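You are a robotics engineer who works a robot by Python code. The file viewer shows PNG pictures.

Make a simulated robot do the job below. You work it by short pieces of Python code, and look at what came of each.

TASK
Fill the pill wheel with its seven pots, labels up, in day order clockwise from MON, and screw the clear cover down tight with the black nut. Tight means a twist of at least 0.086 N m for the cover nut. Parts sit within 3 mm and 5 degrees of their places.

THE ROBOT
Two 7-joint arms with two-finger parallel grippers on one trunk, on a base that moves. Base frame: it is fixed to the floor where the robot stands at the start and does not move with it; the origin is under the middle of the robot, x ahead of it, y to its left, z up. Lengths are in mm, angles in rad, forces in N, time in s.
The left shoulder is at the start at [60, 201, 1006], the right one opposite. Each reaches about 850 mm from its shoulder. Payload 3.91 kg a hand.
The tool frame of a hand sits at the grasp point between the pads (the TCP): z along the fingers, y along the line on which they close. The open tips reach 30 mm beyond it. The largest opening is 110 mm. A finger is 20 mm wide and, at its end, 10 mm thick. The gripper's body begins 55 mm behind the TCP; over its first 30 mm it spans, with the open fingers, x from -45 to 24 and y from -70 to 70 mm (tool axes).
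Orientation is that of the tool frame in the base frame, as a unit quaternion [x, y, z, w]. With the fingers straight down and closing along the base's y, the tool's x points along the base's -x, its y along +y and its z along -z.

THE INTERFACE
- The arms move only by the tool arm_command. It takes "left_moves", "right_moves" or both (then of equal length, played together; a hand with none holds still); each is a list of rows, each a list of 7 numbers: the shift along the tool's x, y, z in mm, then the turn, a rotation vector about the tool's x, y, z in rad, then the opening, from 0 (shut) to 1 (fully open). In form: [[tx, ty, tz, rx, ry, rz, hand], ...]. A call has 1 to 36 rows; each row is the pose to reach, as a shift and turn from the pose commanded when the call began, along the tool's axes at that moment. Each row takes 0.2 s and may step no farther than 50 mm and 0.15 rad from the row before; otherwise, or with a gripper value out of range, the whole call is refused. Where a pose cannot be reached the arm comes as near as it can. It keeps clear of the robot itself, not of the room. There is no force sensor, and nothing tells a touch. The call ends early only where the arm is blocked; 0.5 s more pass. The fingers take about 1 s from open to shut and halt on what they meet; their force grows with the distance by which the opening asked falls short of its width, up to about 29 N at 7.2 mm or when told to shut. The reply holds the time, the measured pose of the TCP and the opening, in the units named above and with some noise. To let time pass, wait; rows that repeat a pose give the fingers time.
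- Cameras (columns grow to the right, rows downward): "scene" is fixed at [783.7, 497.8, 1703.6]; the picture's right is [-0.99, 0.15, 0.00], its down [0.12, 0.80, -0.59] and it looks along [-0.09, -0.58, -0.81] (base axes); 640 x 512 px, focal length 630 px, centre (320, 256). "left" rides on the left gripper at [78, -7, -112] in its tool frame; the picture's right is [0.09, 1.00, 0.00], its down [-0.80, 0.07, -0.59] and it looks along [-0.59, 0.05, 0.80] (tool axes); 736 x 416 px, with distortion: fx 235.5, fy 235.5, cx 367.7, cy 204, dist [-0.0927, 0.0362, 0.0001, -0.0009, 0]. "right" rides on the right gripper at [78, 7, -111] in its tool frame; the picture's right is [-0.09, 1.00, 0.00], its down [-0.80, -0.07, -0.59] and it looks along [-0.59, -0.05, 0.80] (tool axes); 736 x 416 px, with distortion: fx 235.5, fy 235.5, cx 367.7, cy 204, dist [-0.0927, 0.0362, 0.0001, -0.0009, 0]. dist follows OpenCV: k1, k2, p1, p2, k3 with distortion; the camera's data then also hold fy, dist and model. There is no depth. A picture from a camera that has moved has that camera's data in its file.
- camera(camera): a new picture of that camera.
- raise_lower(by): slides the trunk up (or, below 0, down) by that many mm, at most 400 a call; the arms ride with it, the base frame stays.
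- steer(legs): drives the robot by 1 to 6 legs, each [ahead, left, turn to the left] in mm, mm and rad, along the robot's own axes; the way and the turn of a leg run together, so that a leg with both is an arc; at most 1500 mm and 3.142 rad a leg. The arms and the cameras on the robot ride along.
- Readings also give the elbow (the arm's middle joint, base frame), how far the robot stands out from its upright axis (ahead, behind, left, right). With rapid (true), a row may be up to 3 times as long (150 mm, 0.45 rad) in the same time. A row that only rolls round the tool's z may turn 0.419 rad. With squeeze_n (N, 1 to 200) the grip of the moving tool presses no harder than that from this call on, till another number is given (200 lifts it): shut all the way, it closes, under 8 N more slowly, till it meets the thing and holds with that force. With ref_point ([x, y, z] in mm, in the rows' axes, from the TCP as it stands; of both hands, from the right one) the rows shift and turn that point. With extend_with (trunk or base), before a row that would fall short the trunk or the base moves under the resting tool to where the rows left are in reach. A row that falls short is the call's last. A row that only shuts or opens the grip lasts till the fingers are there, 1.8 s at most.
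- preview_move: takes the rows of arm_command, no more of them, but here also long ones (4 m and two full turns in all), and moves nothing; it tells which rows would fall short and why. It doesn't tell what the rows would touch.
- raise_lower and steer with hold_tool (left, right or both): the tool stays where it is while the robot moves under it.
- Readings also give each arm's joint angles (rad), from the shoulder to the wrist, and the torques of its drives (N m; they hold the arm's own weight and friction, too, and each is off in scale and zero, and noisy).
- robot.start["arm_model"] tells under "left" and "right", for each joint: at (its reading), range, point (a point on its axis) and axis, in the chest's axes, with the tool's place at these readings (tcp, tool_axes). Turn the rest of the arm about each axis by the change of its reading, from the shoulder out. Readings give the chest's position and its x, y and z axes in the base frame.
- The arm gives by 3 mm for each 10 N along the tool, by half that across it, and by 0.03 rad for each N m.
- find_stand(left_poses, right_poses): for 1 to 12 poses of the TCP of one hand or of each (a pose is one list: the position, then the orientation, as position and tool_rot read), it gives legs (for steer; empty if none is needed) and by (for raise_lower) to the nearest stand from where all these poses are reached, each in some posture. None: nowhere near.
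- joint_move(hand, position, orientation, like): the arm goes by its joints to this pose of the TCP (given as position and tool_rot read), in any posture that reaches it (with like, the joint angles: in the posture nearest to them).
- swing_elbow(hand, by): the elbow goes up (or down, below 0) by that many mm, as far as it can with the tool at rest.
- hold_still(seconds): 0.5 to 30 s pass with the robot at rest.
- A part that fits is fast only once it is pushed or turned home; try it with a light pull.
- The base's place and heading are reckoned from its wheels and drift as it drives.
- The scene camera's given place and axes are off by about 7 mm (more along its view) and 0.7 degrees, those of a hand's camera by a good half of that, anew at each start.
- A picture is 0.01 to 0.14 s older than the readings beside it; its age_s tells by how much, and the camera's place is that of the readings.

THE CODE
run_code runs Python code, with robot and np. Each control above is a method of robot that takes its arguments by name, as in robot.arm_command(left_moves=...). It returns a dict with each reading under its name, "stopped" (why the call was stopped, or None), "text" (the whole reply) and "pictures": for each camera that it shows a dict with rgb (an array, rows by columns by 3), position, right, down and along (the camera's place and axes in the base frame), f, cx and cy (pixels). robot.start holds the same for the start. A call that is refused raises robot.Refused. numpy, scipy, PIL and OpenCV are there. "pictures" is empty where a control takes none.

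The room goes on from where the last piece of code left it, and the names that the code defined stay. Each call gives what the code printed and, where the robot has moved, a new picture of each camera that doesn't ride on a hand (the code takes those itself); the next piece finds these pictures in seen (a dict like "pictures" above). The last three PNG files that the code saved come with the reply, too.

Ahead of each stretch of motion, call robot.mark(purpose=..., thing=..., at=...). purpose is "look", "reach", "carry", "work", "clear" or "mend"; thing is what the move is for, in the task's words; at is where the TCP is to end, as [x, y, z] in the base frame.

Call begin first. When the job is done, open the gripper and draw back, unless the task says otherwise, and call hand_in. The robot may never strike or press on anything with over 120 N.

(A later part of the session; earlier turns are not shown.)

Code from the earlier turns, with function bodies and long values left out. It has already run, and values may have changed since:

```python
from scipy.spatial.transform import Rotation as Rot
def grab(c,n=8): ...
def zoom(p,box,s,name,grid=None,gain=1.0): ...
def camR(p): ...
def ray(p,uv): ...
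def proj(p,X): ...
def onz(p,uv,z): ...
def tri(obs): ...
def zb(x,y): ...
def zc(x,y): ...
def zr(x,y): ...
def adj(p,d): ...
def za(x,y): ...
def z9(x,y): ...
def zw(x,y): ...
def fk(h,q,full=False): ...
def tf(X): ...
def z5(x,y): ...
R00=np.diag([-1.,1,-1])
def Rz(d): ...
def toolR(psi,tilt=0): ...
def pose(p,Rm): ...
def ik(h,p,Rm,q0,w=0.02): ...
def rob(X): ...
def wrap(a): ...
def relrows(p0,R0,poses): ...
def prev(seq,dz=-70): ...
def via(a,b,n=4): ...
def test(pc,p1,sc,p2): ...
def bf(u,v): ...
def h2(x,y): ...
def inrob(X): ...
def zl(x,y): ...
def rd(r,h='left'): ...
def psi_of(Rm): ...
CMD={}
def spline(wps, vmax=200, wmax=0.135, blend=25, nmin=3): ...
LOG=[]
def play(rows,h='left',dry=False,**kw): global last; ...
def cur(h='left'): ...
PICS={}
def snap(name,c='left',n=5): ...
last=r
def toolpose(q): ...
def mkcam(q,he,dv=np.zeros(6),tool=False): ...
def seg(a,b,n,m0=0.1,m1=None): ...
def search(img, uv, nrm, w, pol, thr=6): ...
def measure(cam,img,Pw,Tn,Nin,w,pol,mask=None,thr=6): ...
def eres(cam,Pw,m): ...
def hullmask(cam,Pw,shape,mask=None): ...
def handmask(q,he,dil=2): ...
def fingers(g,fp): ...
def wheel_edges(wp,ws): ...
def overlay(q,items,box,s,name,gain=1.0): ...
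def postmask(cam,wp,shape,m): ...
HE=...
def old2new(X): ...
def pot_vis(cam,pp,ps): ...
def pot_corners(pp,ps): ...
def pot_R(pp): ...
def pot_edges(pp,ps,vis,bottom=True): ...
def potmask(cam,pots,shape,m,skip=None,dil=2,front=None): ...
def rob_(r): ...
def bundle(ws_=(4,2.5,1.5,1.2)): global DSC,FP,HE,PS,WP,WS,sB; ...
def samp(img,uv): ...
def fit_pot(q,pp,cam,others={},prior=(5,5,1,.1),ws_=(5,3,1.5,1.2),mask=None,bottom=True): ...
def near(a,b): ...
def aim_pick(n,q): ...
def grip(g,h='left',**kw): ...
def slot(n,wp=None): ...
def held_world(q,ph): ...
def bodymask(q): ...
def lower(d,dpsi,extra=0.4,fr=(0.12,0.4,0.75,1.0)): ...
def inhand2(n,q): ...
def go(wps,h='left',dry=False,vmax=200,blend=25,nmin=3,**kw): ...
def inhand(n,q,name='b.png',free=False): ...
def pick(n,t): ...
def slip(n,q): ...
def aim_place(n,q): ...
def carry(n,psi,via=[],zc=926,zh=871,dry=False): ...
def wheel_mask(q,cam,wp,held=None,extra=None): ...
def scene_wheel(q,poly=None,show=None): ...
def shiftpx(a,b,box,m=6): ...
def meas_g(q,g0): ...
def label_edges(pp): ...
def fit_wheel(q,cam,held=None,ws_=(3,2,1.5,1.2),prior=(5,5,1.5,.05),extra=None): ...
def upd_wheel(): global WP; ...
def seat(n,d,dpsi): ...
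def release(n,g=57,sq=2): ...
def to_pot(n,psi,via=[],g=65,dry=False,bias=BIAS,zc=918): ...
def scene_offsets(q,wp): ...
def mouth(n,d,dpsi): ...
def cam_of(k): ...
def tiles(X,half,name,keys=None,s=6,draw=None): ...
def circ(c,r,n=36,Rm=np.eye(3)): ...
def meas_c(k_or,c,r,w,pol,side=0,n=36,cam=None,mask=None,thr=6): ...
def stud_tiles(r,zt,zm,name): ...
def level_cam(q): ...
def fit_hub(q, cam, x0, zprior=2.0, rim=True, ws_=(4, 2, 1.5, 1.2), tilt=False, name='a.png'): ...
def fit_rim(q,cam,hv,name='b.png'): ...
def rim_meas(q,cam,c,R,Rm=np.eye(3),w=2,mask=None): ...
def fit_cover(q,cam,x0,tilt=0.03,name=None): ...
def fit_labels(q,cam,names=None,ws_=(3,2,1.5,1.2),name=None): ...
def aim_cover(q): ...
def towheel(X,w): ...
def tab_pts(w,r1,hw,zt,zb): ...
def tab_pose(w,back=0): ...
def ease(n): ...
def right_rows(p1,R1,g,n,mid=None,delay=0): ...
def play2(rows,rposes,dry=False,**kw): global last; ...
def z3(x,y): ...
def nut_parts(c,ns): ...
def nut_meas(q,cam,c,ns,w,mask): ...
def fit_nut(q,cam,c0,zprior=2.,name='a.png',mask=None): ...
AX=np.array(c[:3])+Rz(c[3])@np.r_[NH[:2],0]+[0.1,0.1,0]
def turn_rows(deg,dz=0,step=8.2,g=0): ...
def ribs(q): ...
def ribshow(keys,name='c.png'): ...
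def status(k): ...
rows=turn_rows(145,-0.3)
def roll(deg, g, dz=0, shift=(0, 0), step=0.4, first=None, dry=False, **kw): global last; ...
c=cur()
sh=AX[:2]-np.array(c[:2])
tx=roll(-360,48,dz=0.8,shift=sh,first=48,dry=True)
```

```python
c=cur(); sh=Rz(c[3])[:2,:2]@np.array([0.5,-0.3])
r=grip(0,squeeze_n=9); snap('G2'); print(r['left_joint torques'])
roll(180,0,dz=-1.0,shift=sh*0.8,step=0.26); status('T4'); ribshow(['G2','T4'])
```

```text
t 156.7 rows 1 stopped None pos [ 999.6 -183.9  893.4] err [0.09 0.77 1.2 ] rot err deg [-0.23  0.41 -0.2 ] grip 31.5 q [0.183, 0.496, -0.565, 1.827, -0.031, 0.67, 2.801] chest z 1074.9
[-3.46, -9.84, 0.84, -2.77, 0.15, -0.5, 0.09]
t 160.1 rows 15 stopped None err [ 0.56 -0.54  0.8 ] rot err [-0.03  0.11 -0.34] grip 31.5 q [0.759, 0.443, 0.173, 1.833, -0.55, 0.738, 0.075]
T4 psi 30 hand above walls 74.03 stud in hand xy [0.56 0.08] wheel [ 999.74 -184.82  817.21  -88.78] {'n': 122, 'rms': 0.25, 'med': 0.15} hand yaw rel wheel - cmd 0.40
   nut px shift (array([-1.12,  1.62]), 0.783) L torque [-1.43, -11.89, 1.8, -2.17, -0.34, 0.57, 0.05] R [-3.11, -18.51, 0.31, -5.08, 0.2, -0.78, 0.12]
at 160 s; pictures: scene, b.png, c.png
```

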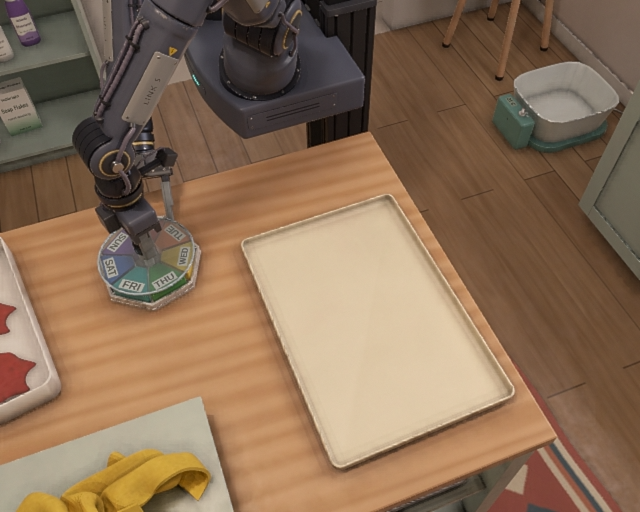

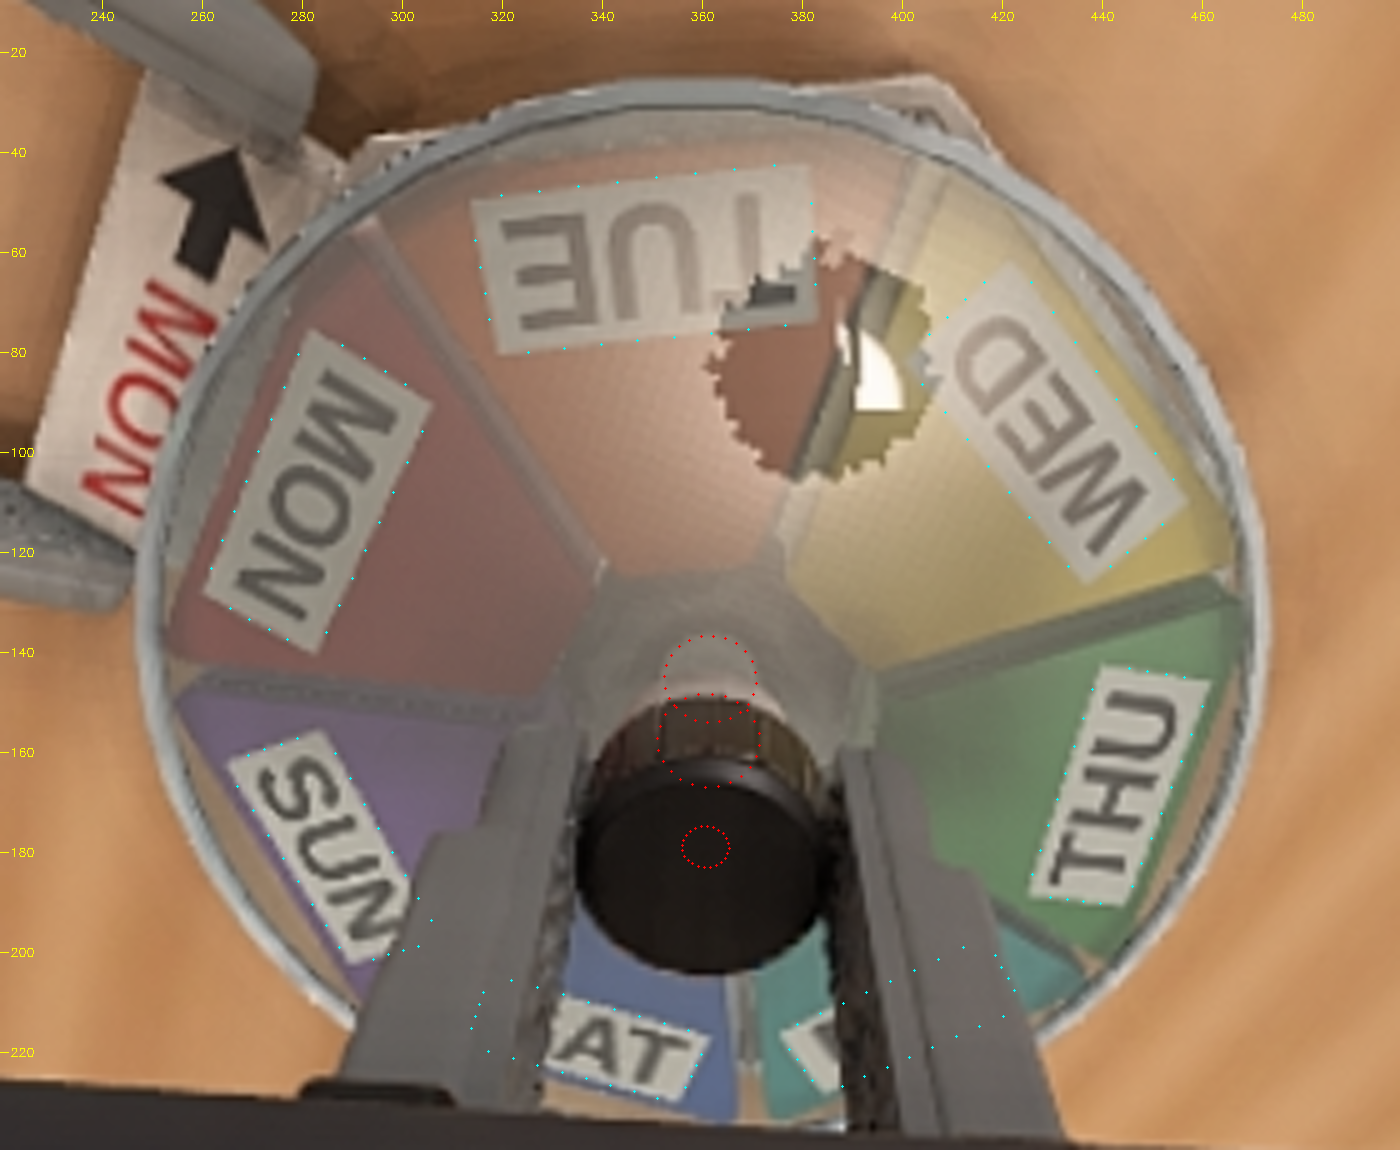

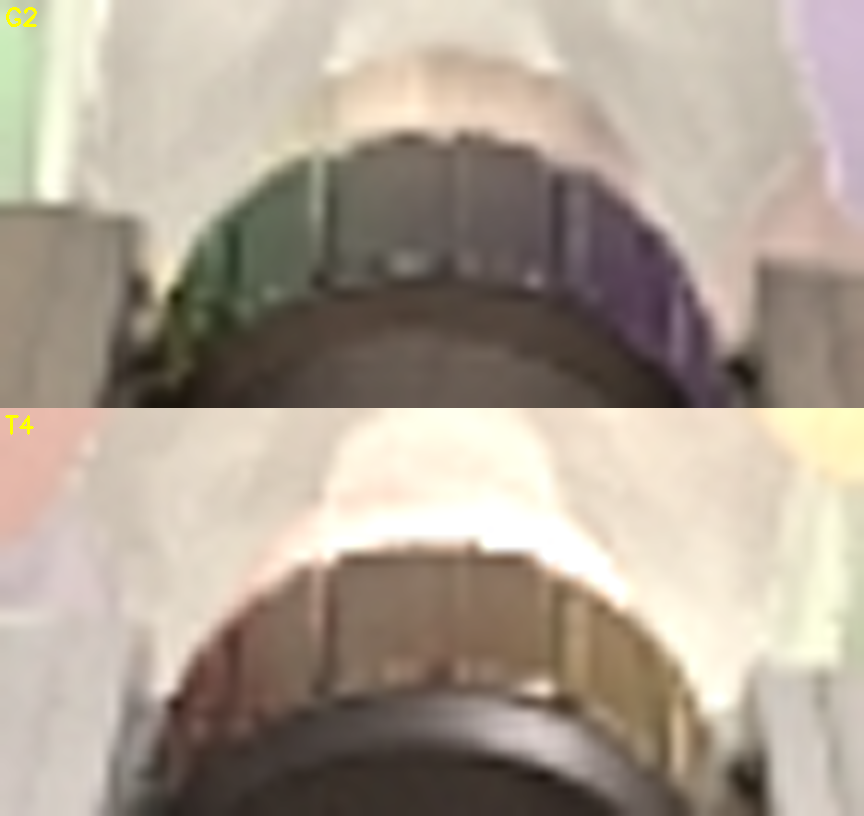

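```python
roll(180,0,dz=-0.9,shift=(0,0),step=0.26); status('T5'); ribshow(['G2','T4','T5'])
```

```text
t 163.4 rows 15 stopped None err [ 0.26 -0.34  0.4 ] rot err [-0.03  0.11 -0.2 ] grip 31.5 q [1.21, 0.557, 0.777, 1.833, -0.913, 0.915, -2.798]
T5 psi -150 hand above walls 73.35 stud in hand xy [0.48 0.  ] wheel [ 998.49 -184.38  817.26  -88.26] {'n': 124, 'rms': 0.25, 'med': 0.2} hand yaw rel wheel - cmd 0.05
   nut px shift (array([0.  , 1.12]), 0.951) L torque [-0.92, -11.51, 3.08, -1.75, -0.42, 0.2, 0.0] R [-3.32, -18.71, 0.18, -5.01, 0.43, -0.86, -0.02]
at 163 s; pictures: scene, b.png, c.png
```

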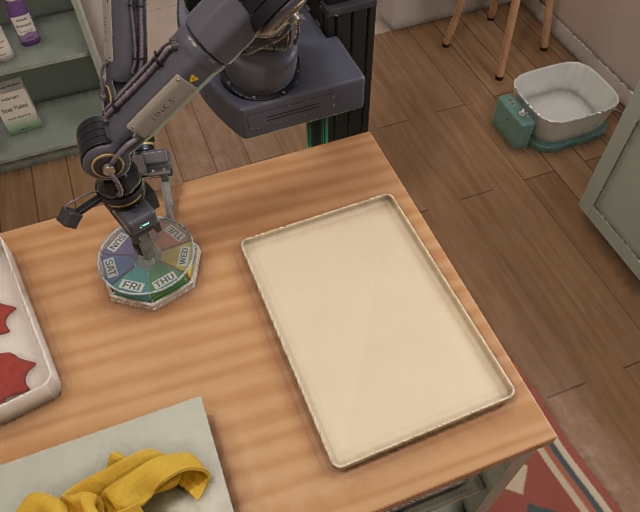

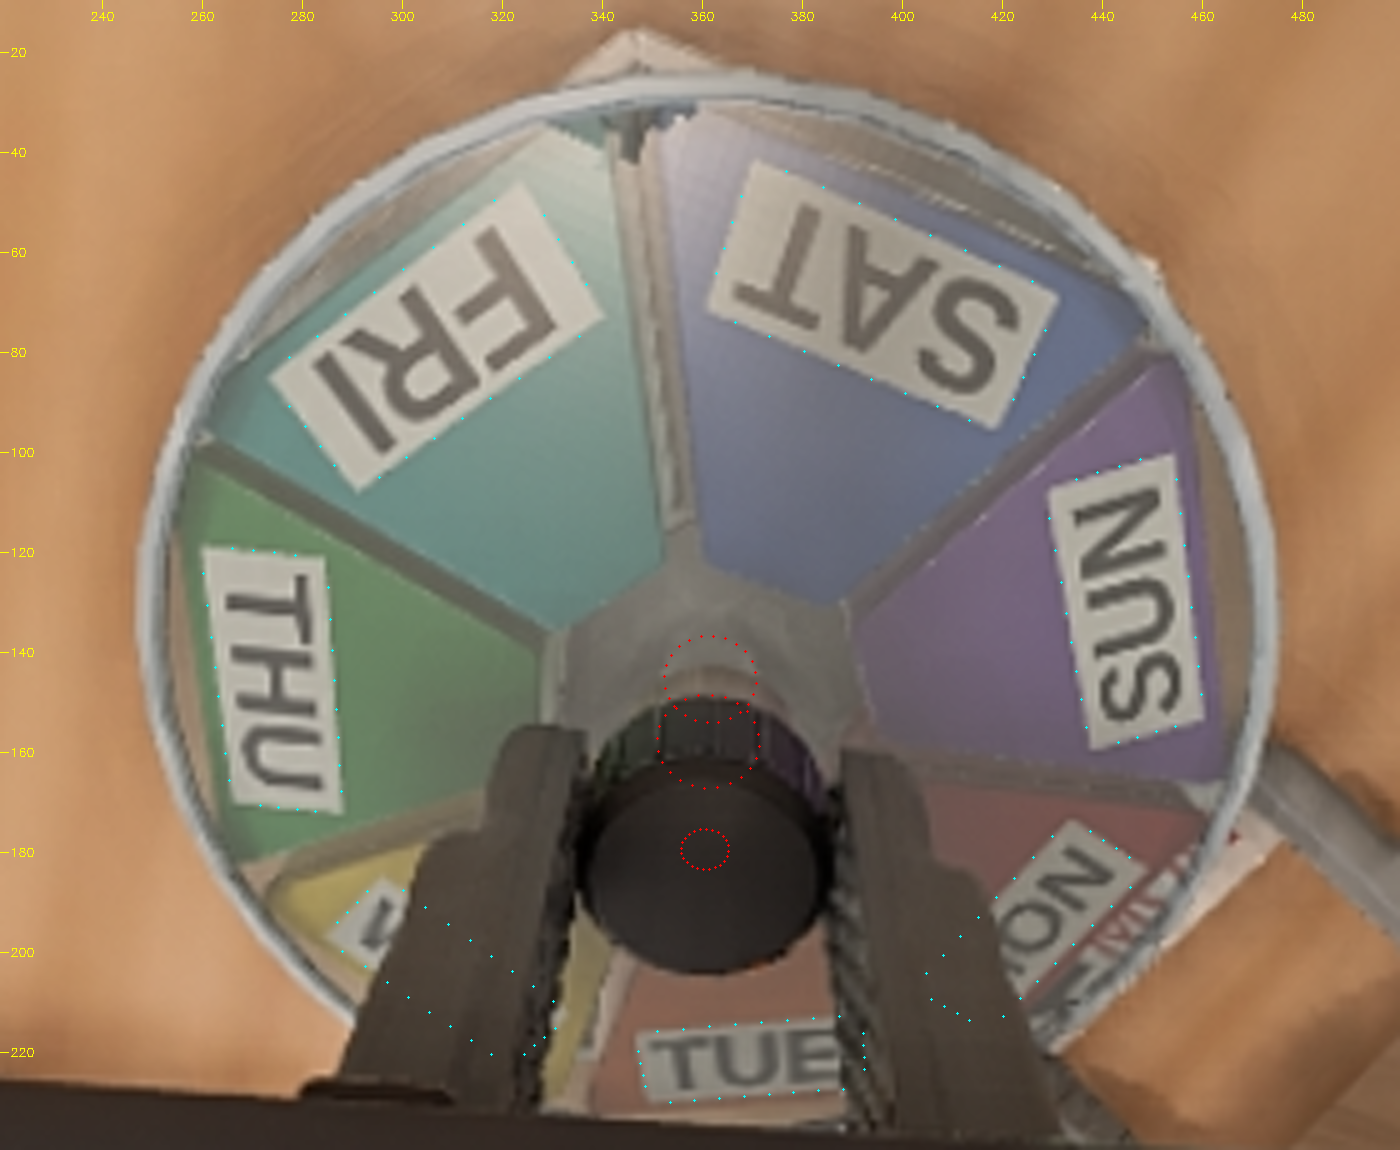

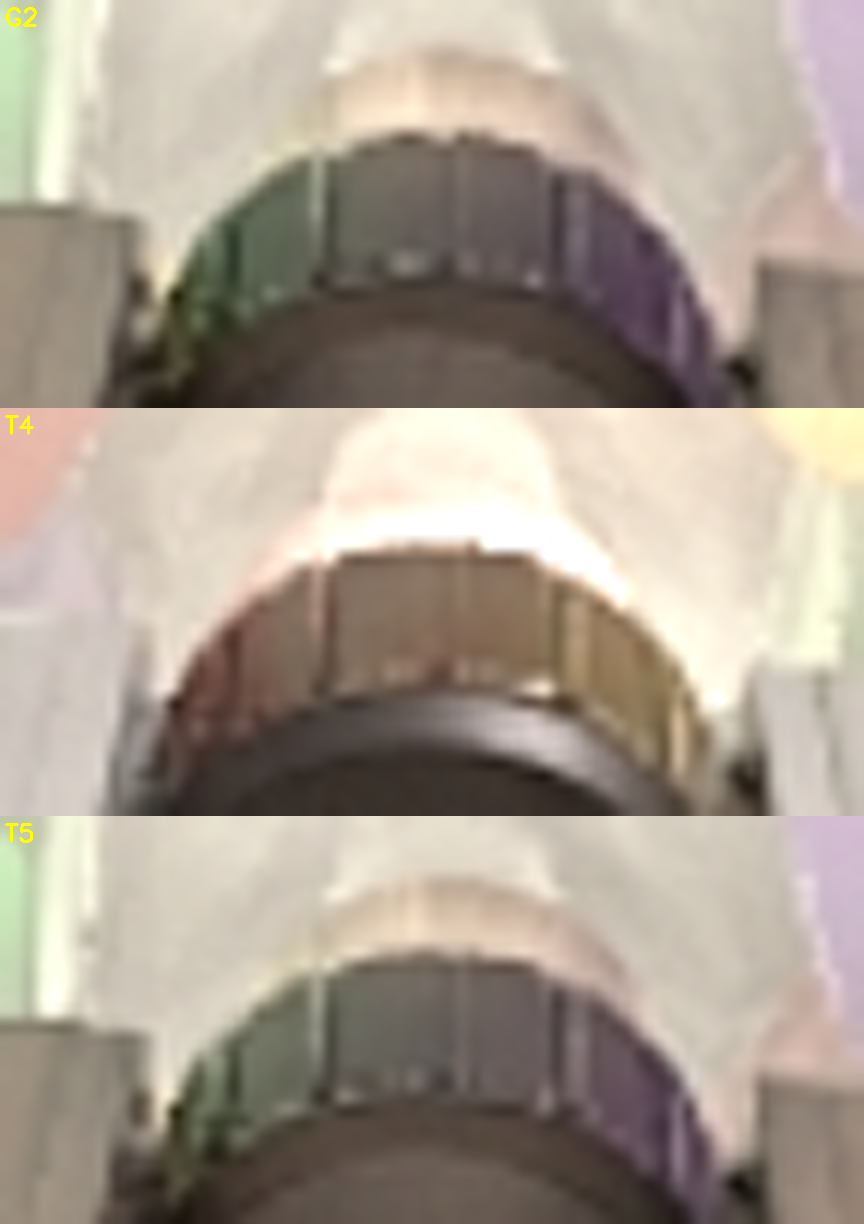

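```python
roll(-360,46,first=46)
wp=status('U2'); q=PICS['U2']; nv,info=fit_nut(q,level_cam(q),[0,0,-31.5],2.); print(nv,info,'nut bottom above walls',q['T'][0][2]+nv[2]-wp[2])
assert np.abs(nv[:2]).max()<1.5
r=grip(0,squeeze_n=9); snap('G3'); print(r['left_joint torques'])
roll(130,0,dz=-0.8,step=0.24); status('T6'); ribshow(['G3','T6'])
```

```text
t 168.1 rows 18 stopped None err [-0.14 -0.44  0.1 ] rot err [0.05 0.25 0.13] grip 45.5 q [0.188, 0.496, -0.562, 1.836, -0.037, 0.653, 2.808]
U2 psi 210 hand above walls 73.23 stud in hand xy [0.   0.59] wheel [ 997.64 -184.66  816.99  -88.41] {'n': 130, 'rms': 0.26, 'med': 0.2} hand yaw rel wheel - cmd 0.50
   nut px shift (array([0.75, 0.75]), 0.931) L torque [-2.72, -10.62, 0.75, -2.74, 0.02, 0.02, 0.07] R [-3.77, -18.9, 0.1, -5.0, 0.41, -0.91, 0.06]
[  0.05   0.52 -30.43] {'n': 47, 'rms': 0.29} nut bottom above walls 42.79455557563415
t 170.0 rows 1 stopped None pos [ 998.9 -184.3  890.9] err [-0.14  0.36  0.6 ] rot err deg [0.05 0.25 0.02] grip 31.5 q [0.188, 0.496, -0.56, 1.834, -0.035, 0.654, 2.806] chest z 1075.5
[-2.06, -10.33, 0.1, -2.69, -0.18, 0.19, 0.04]
t 172.9 rows 12 stopped None err [0.56 0.16 1.6 ] rot err [ 0.09  0.07 -0.39] grip 31.5 q [0.574, 0.442, -0.063, 1.834, -0.407, 0.695, 0.833]
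T6 psi 80 hand above walls 72.53 stud in hand xy [ 0.38 -0.09] wheel [ 999.62 -183.62  816.93  -88.29] {'n': 127, 'rms': 0.29, 'med': 0.18} hand yaw rel wheel - cmd -0.12
   nut px shift (array([-1.25,  1.38]), 0.89) L torque [-1.47, -11.7, 1.15, -2.19, -0.31, 0.37, 0.03] R [-3.18, -18.54, 0.13, -5.23, 0.19, -0.77, 0.09]
at 173 s; pictures: scene, a.png, b.png, c.png
```

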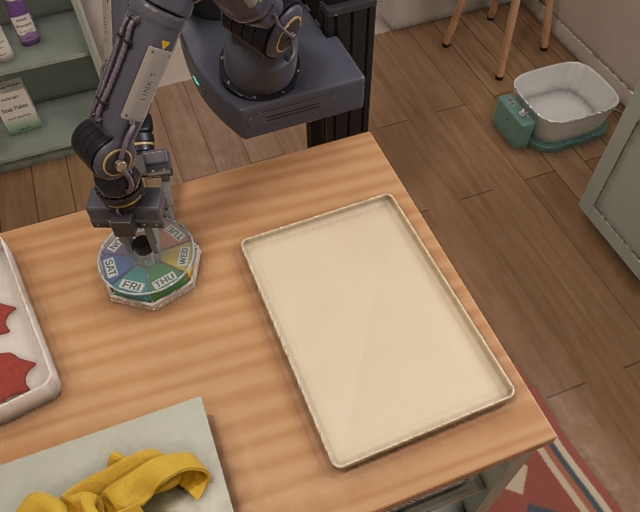

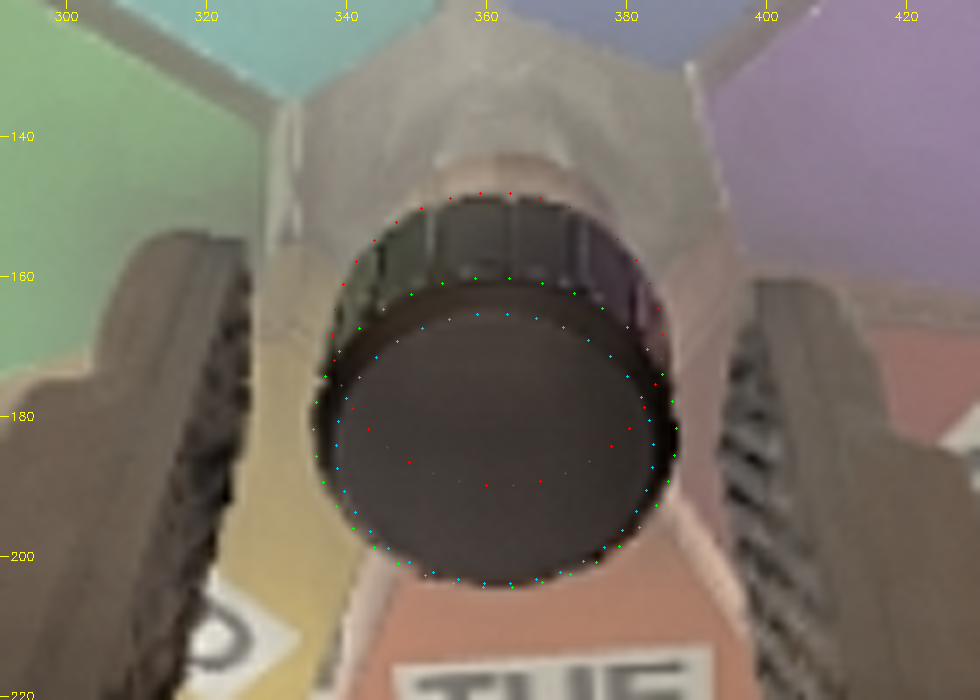

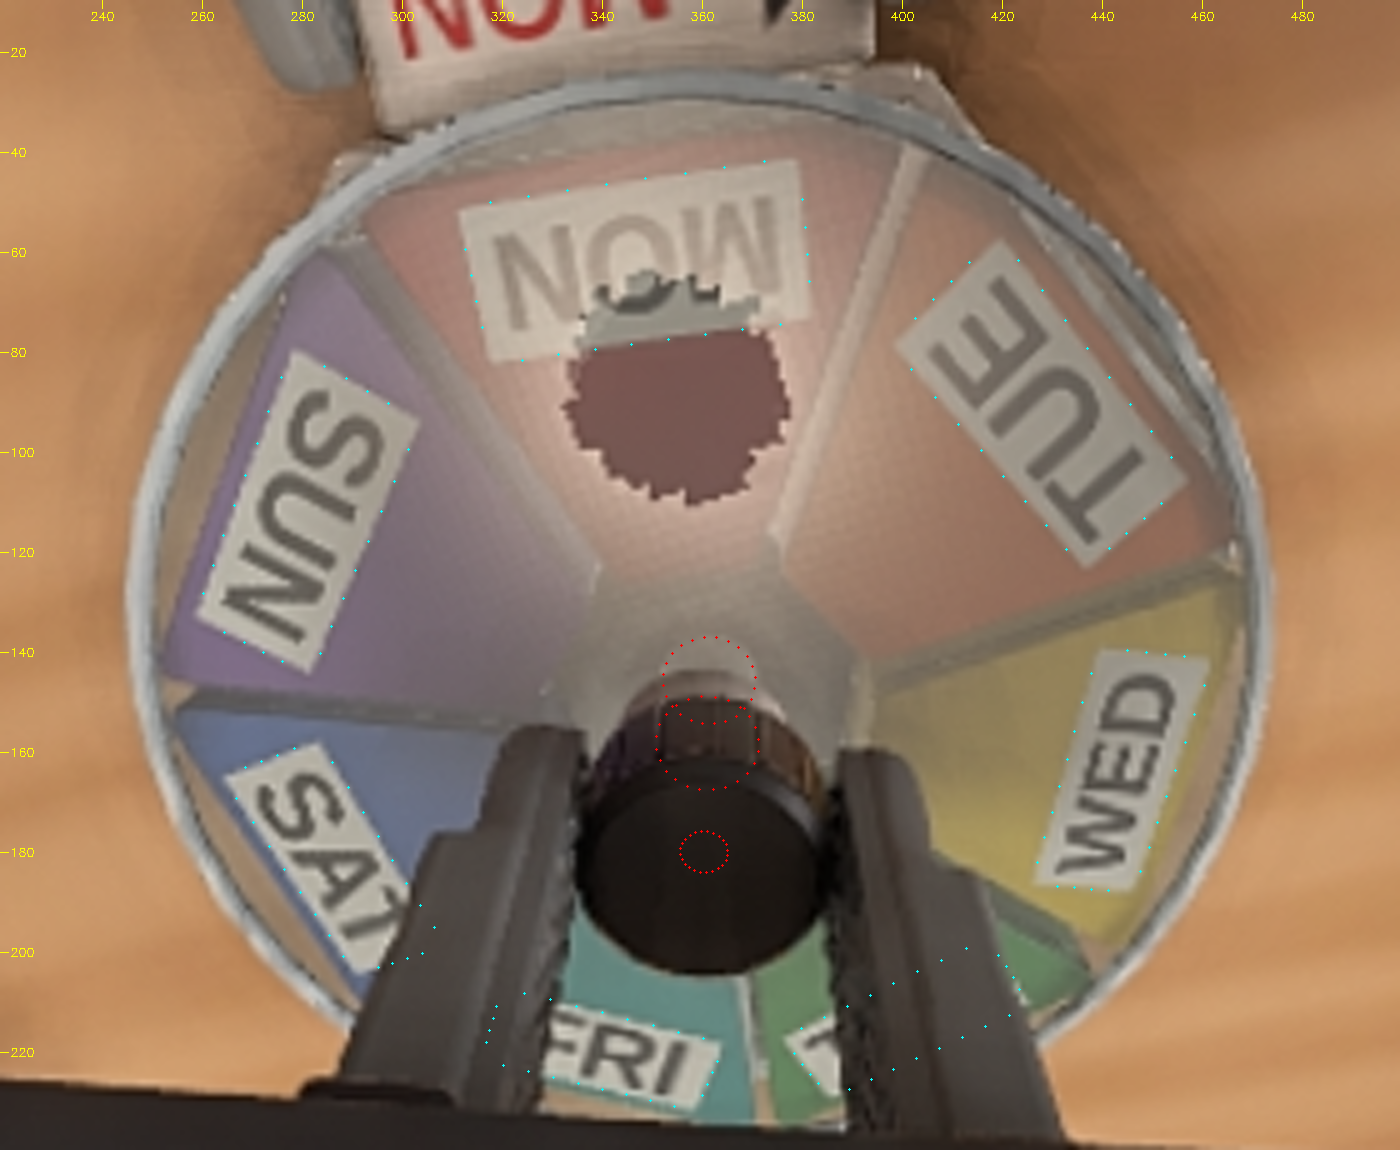

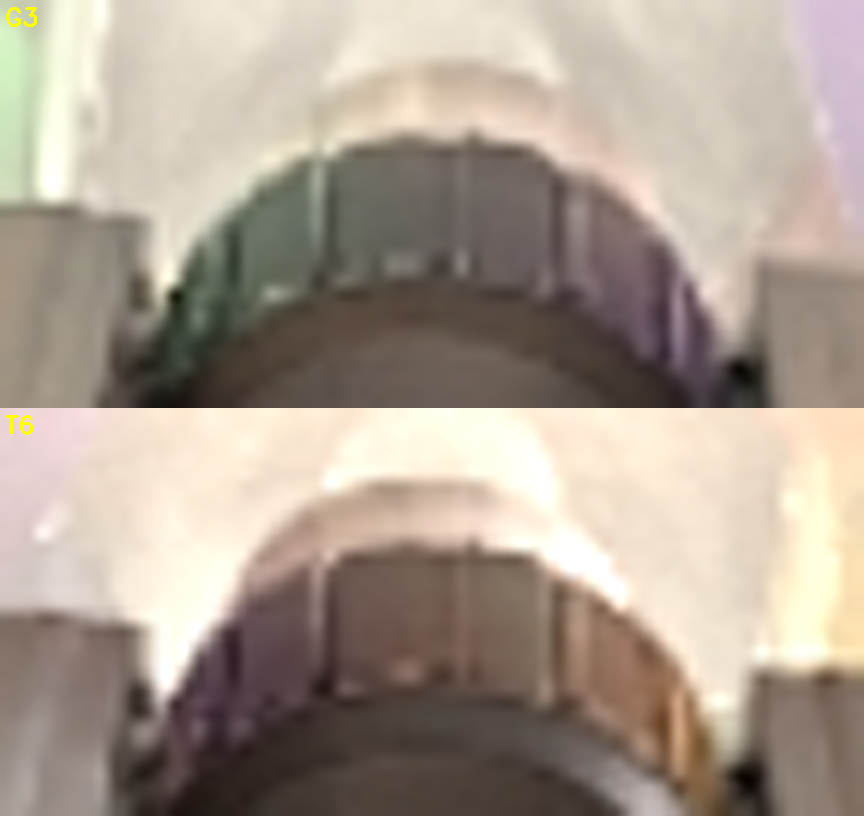

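```python
print(cur())
print(last['text'][:2500])
```

```text
[np.float64(999.0411280942353), np.float64(-184.66298636860284), np.float64(889.5), np.float64(80.0), 0]
time: 172.9
left_position: [999.6, -184.5, 891.1]
left_tool_rot: [-0.64, 0.768, 0.001, 0.0]
left_grip_width: 31.5
left_joint angles: [0.574, 0.442, -0.063, 1.834, -0.407, 0.695, 0.833]
left_joint torques: [-1.47, -11.7, 1.15, -2.19, -0.31, 0.37, 0.03]
left_elbow: [827.8, -294.2, 1336.0]
right_position: [1003.2, -300.9, 830.2]
right_tool_rot: [0.651, -0.631, -0.303, -0.294]
right_grip_width: 65.8
right_joint angles: [-1.03, 1.389, -0.187, 1.51, -0.831, -0.417, 0.503]
right_joint torques: [-3.18, -18.54, 0.13, -5.23, 0.19, -0.77, 0.09]
right_elbow: [951.6, -608.8, 1229.6]
left joints allow a turn about the tool's z of: [4.363, -3.316]
trunk travel left (down, up): [-520.0, 70.0]
robot x, y, heading: [736.8, -699.8, 0.219]
stands out: [433.0, 287.0, 497.0, 295.0]
chest position: [735.4, -700.9, 1075.5]
chest axes: [[0.9758, 0.2187, -0.0017], [-0.2187, 0.9758, -0.0017], [0.0013, 0.002, 1.0]]
at 173 s; pictures: none, as the robot has not moved
```

```python
robot.mark(purpose='work',thing='black nut',at=[999.0,-184.7,889.0])
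roll(88,0,dz=-0.35,step=0.22); status('T7'); ribshow(['G3','T6','T7'])
```

```text
t 175.0 rows 9 stopped None err [ 0.66 -0.14  1.65] rot err [ 0.12  0.11 -0.14] grip 31.5 q [0.833, 0.454, 0.267, 1.834, -0.611, 0.754, -0.538]
T7 psi -8 hand above walls 72.16 stud in hand xy [0.33 0.13] wheel [ 999.84 -184.44  817.58  -88.51] {'n': 120, 'rms': 0.27, 'med': 0.18} hand yaw rel wheel - cmd 0.30
   nut px shift (array([-1.5,  2. ]), 0.764) L torque [-1.23, -12.56, 1.97, -1.9, -0.47, 0.31, 0.03] R [-3.07, -18.31, 0.21, -5.2, 0.22, -0.79, 0.1]
at 175 s; pictures: scene, b.png, c.png
```

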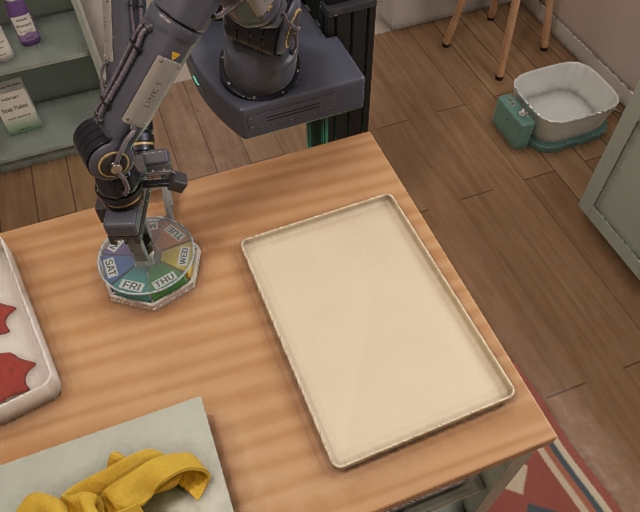

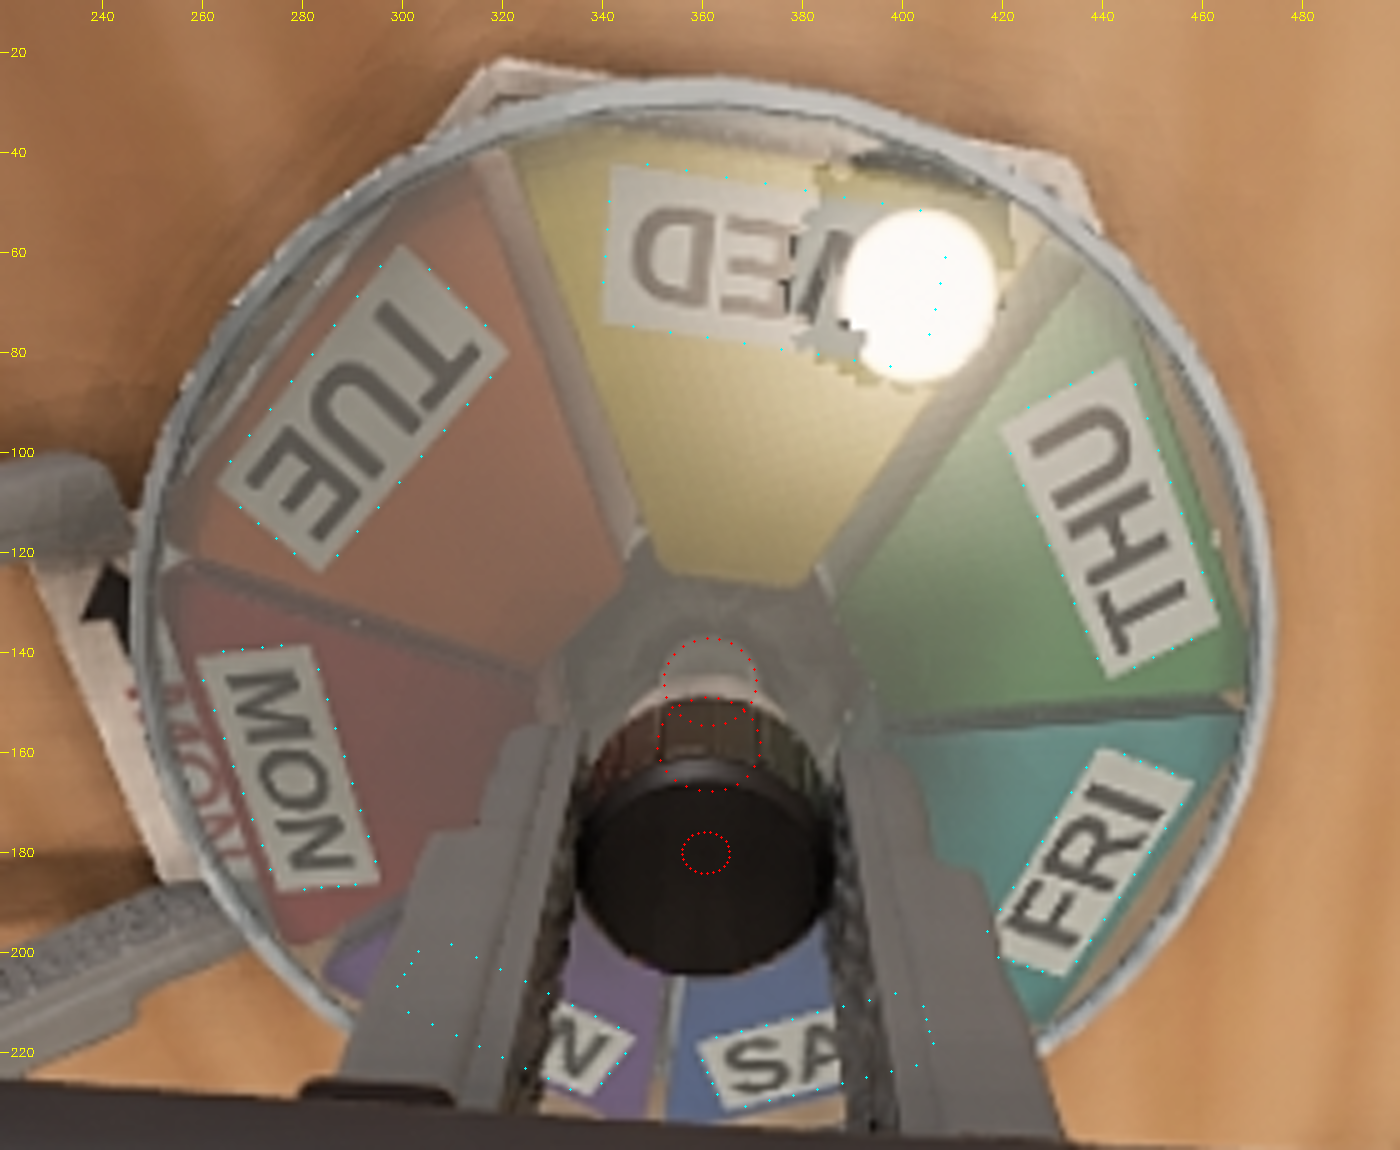

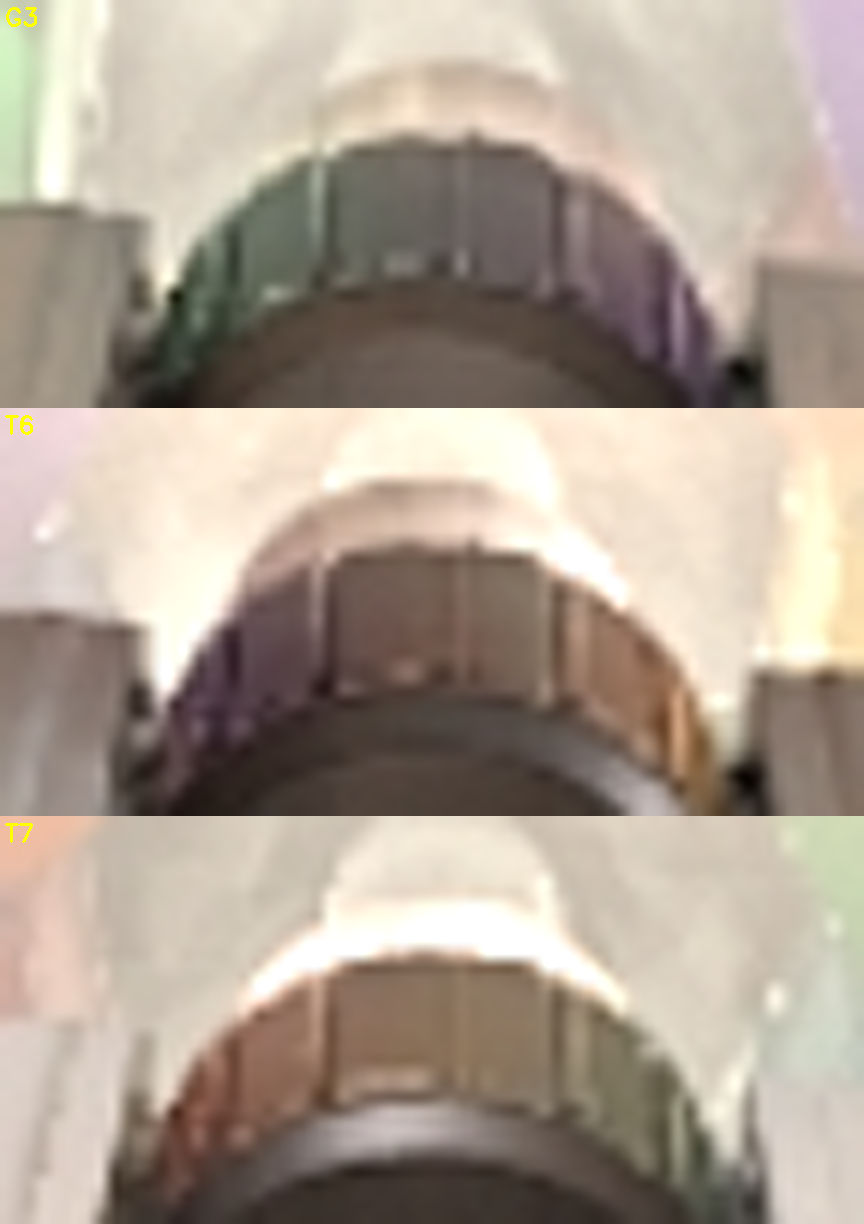

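```python
roll(88,0,dz=-0.35,step=0.22); status('T8'); ribshow(['G3','T7','T8'])
```

```text
t 177.2 rows 9 stopped None err [0.26 0.26 0.6 ] rot err [-0.16  0.01 -0.32] grip 31.5 q [1.07, 0.503, 0.576, 1.836, -0.792, 0.834, -1.943]
T8 psi -96 hand above walls 72.02 stud in hand xy [0.31 0.12] wheel [ 999.01 -184.54  817.07  -88.53] {'n': 126, 'rms': 0.26, 'med': 0.22} hand yaw rel wheel - cmd 0.11
   nut px shift (array([-0.62,  1.75]), 0.799) L torque [-0.83, -12.27, 2.49, -2.04, -0.42, 0.7, 0.03] R [-3.54, -18.39, -0.42, -4.75, 0.62, -0.7, 0.04]
at 177 s; pictures: scene, b.png, c.png
```

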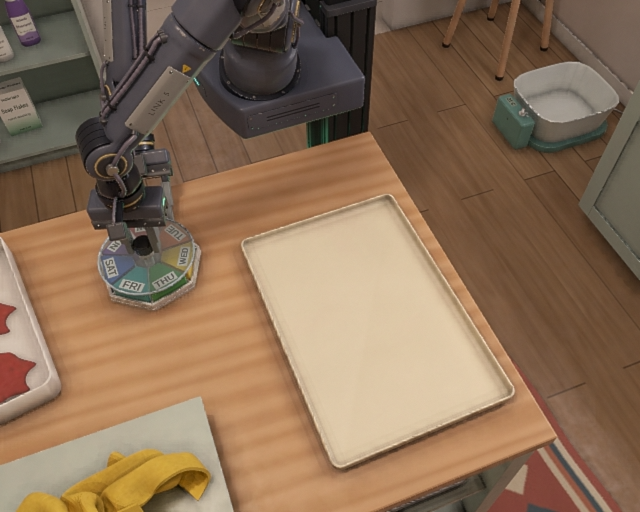

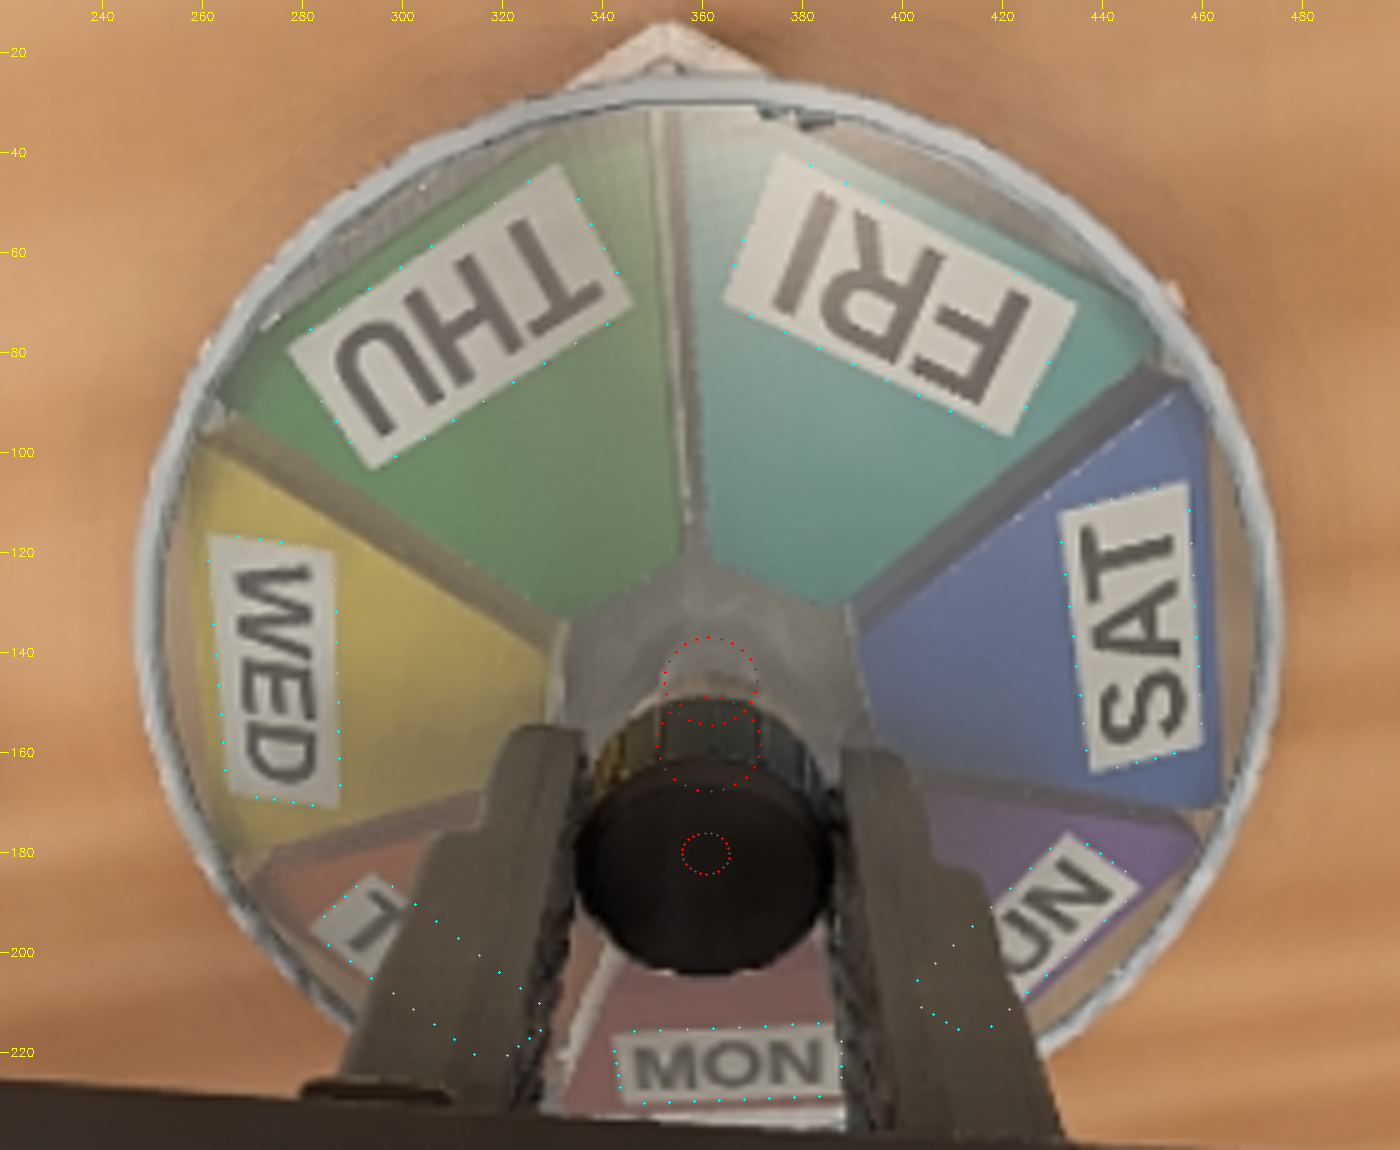

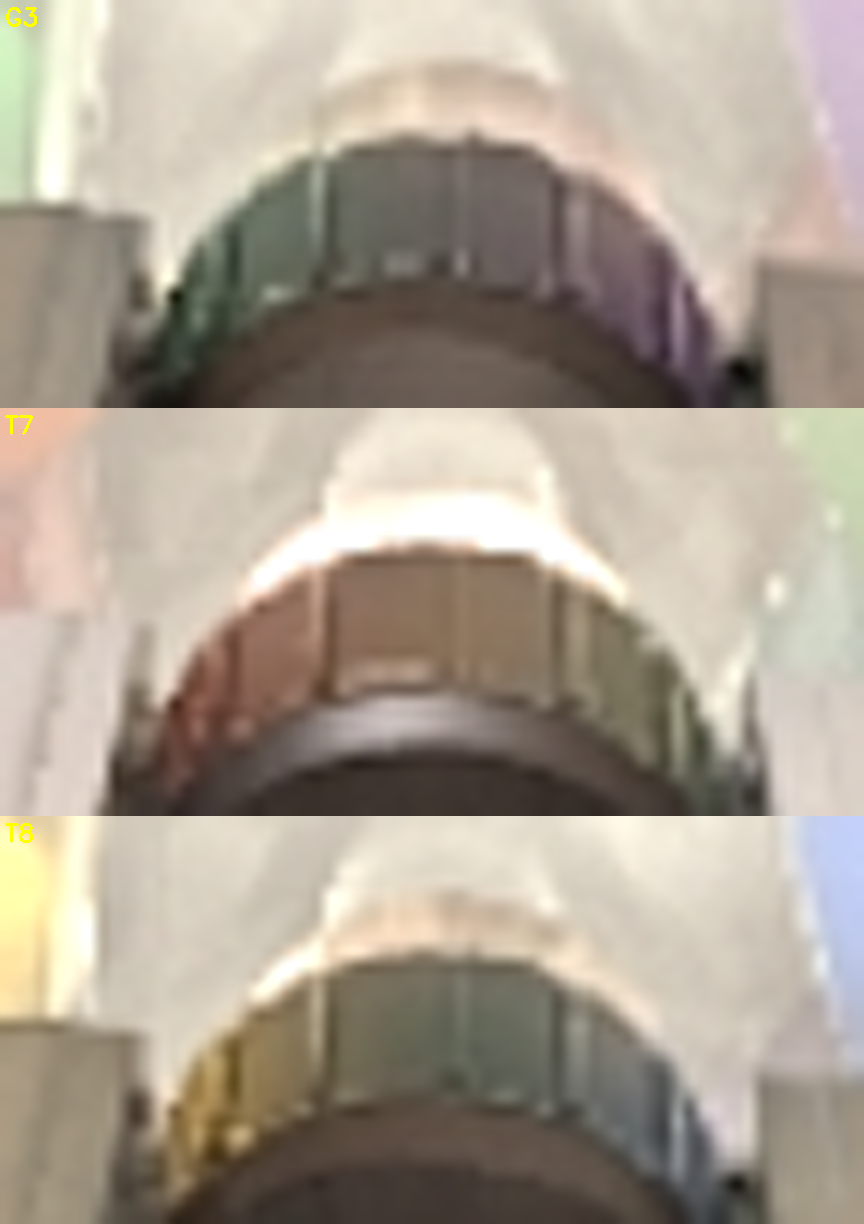

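```python
roll(54,0,dz=-0.2,step=0.22); status('T9'); ribshow(['G3','T8','T9'])
```

```text
t 178.9 rows 7 stopped None err [0.16 0.46 0.6 ] rot err [-0.14  0.08 -0.2 ] grip 31.5 q [1.211, 0.562, 0.78, 1.833, -0.916, 0.915, -2.798]
T9 psi -150 hand above walls 71.73 stud in hand xy [ 0.32 -0.  ] wheel [ 997.99 -184.06  817.72  -88.09] {'n': 121, 'rms': 0.23, 'med': 0.18} hand yaw rel wheel - cmd -0.14
   nut px shift (array([0.  , 1.38]), 0.953) L torque [-1.42, -12.56, 3.2, -1.96, -0.63, 0.59, 0.09] R [-2.73, -18.63, 0.12, -4.47, 0.19, -0.58, 0.11]
at 179 s; pictures: scene, b.png, c.png
```

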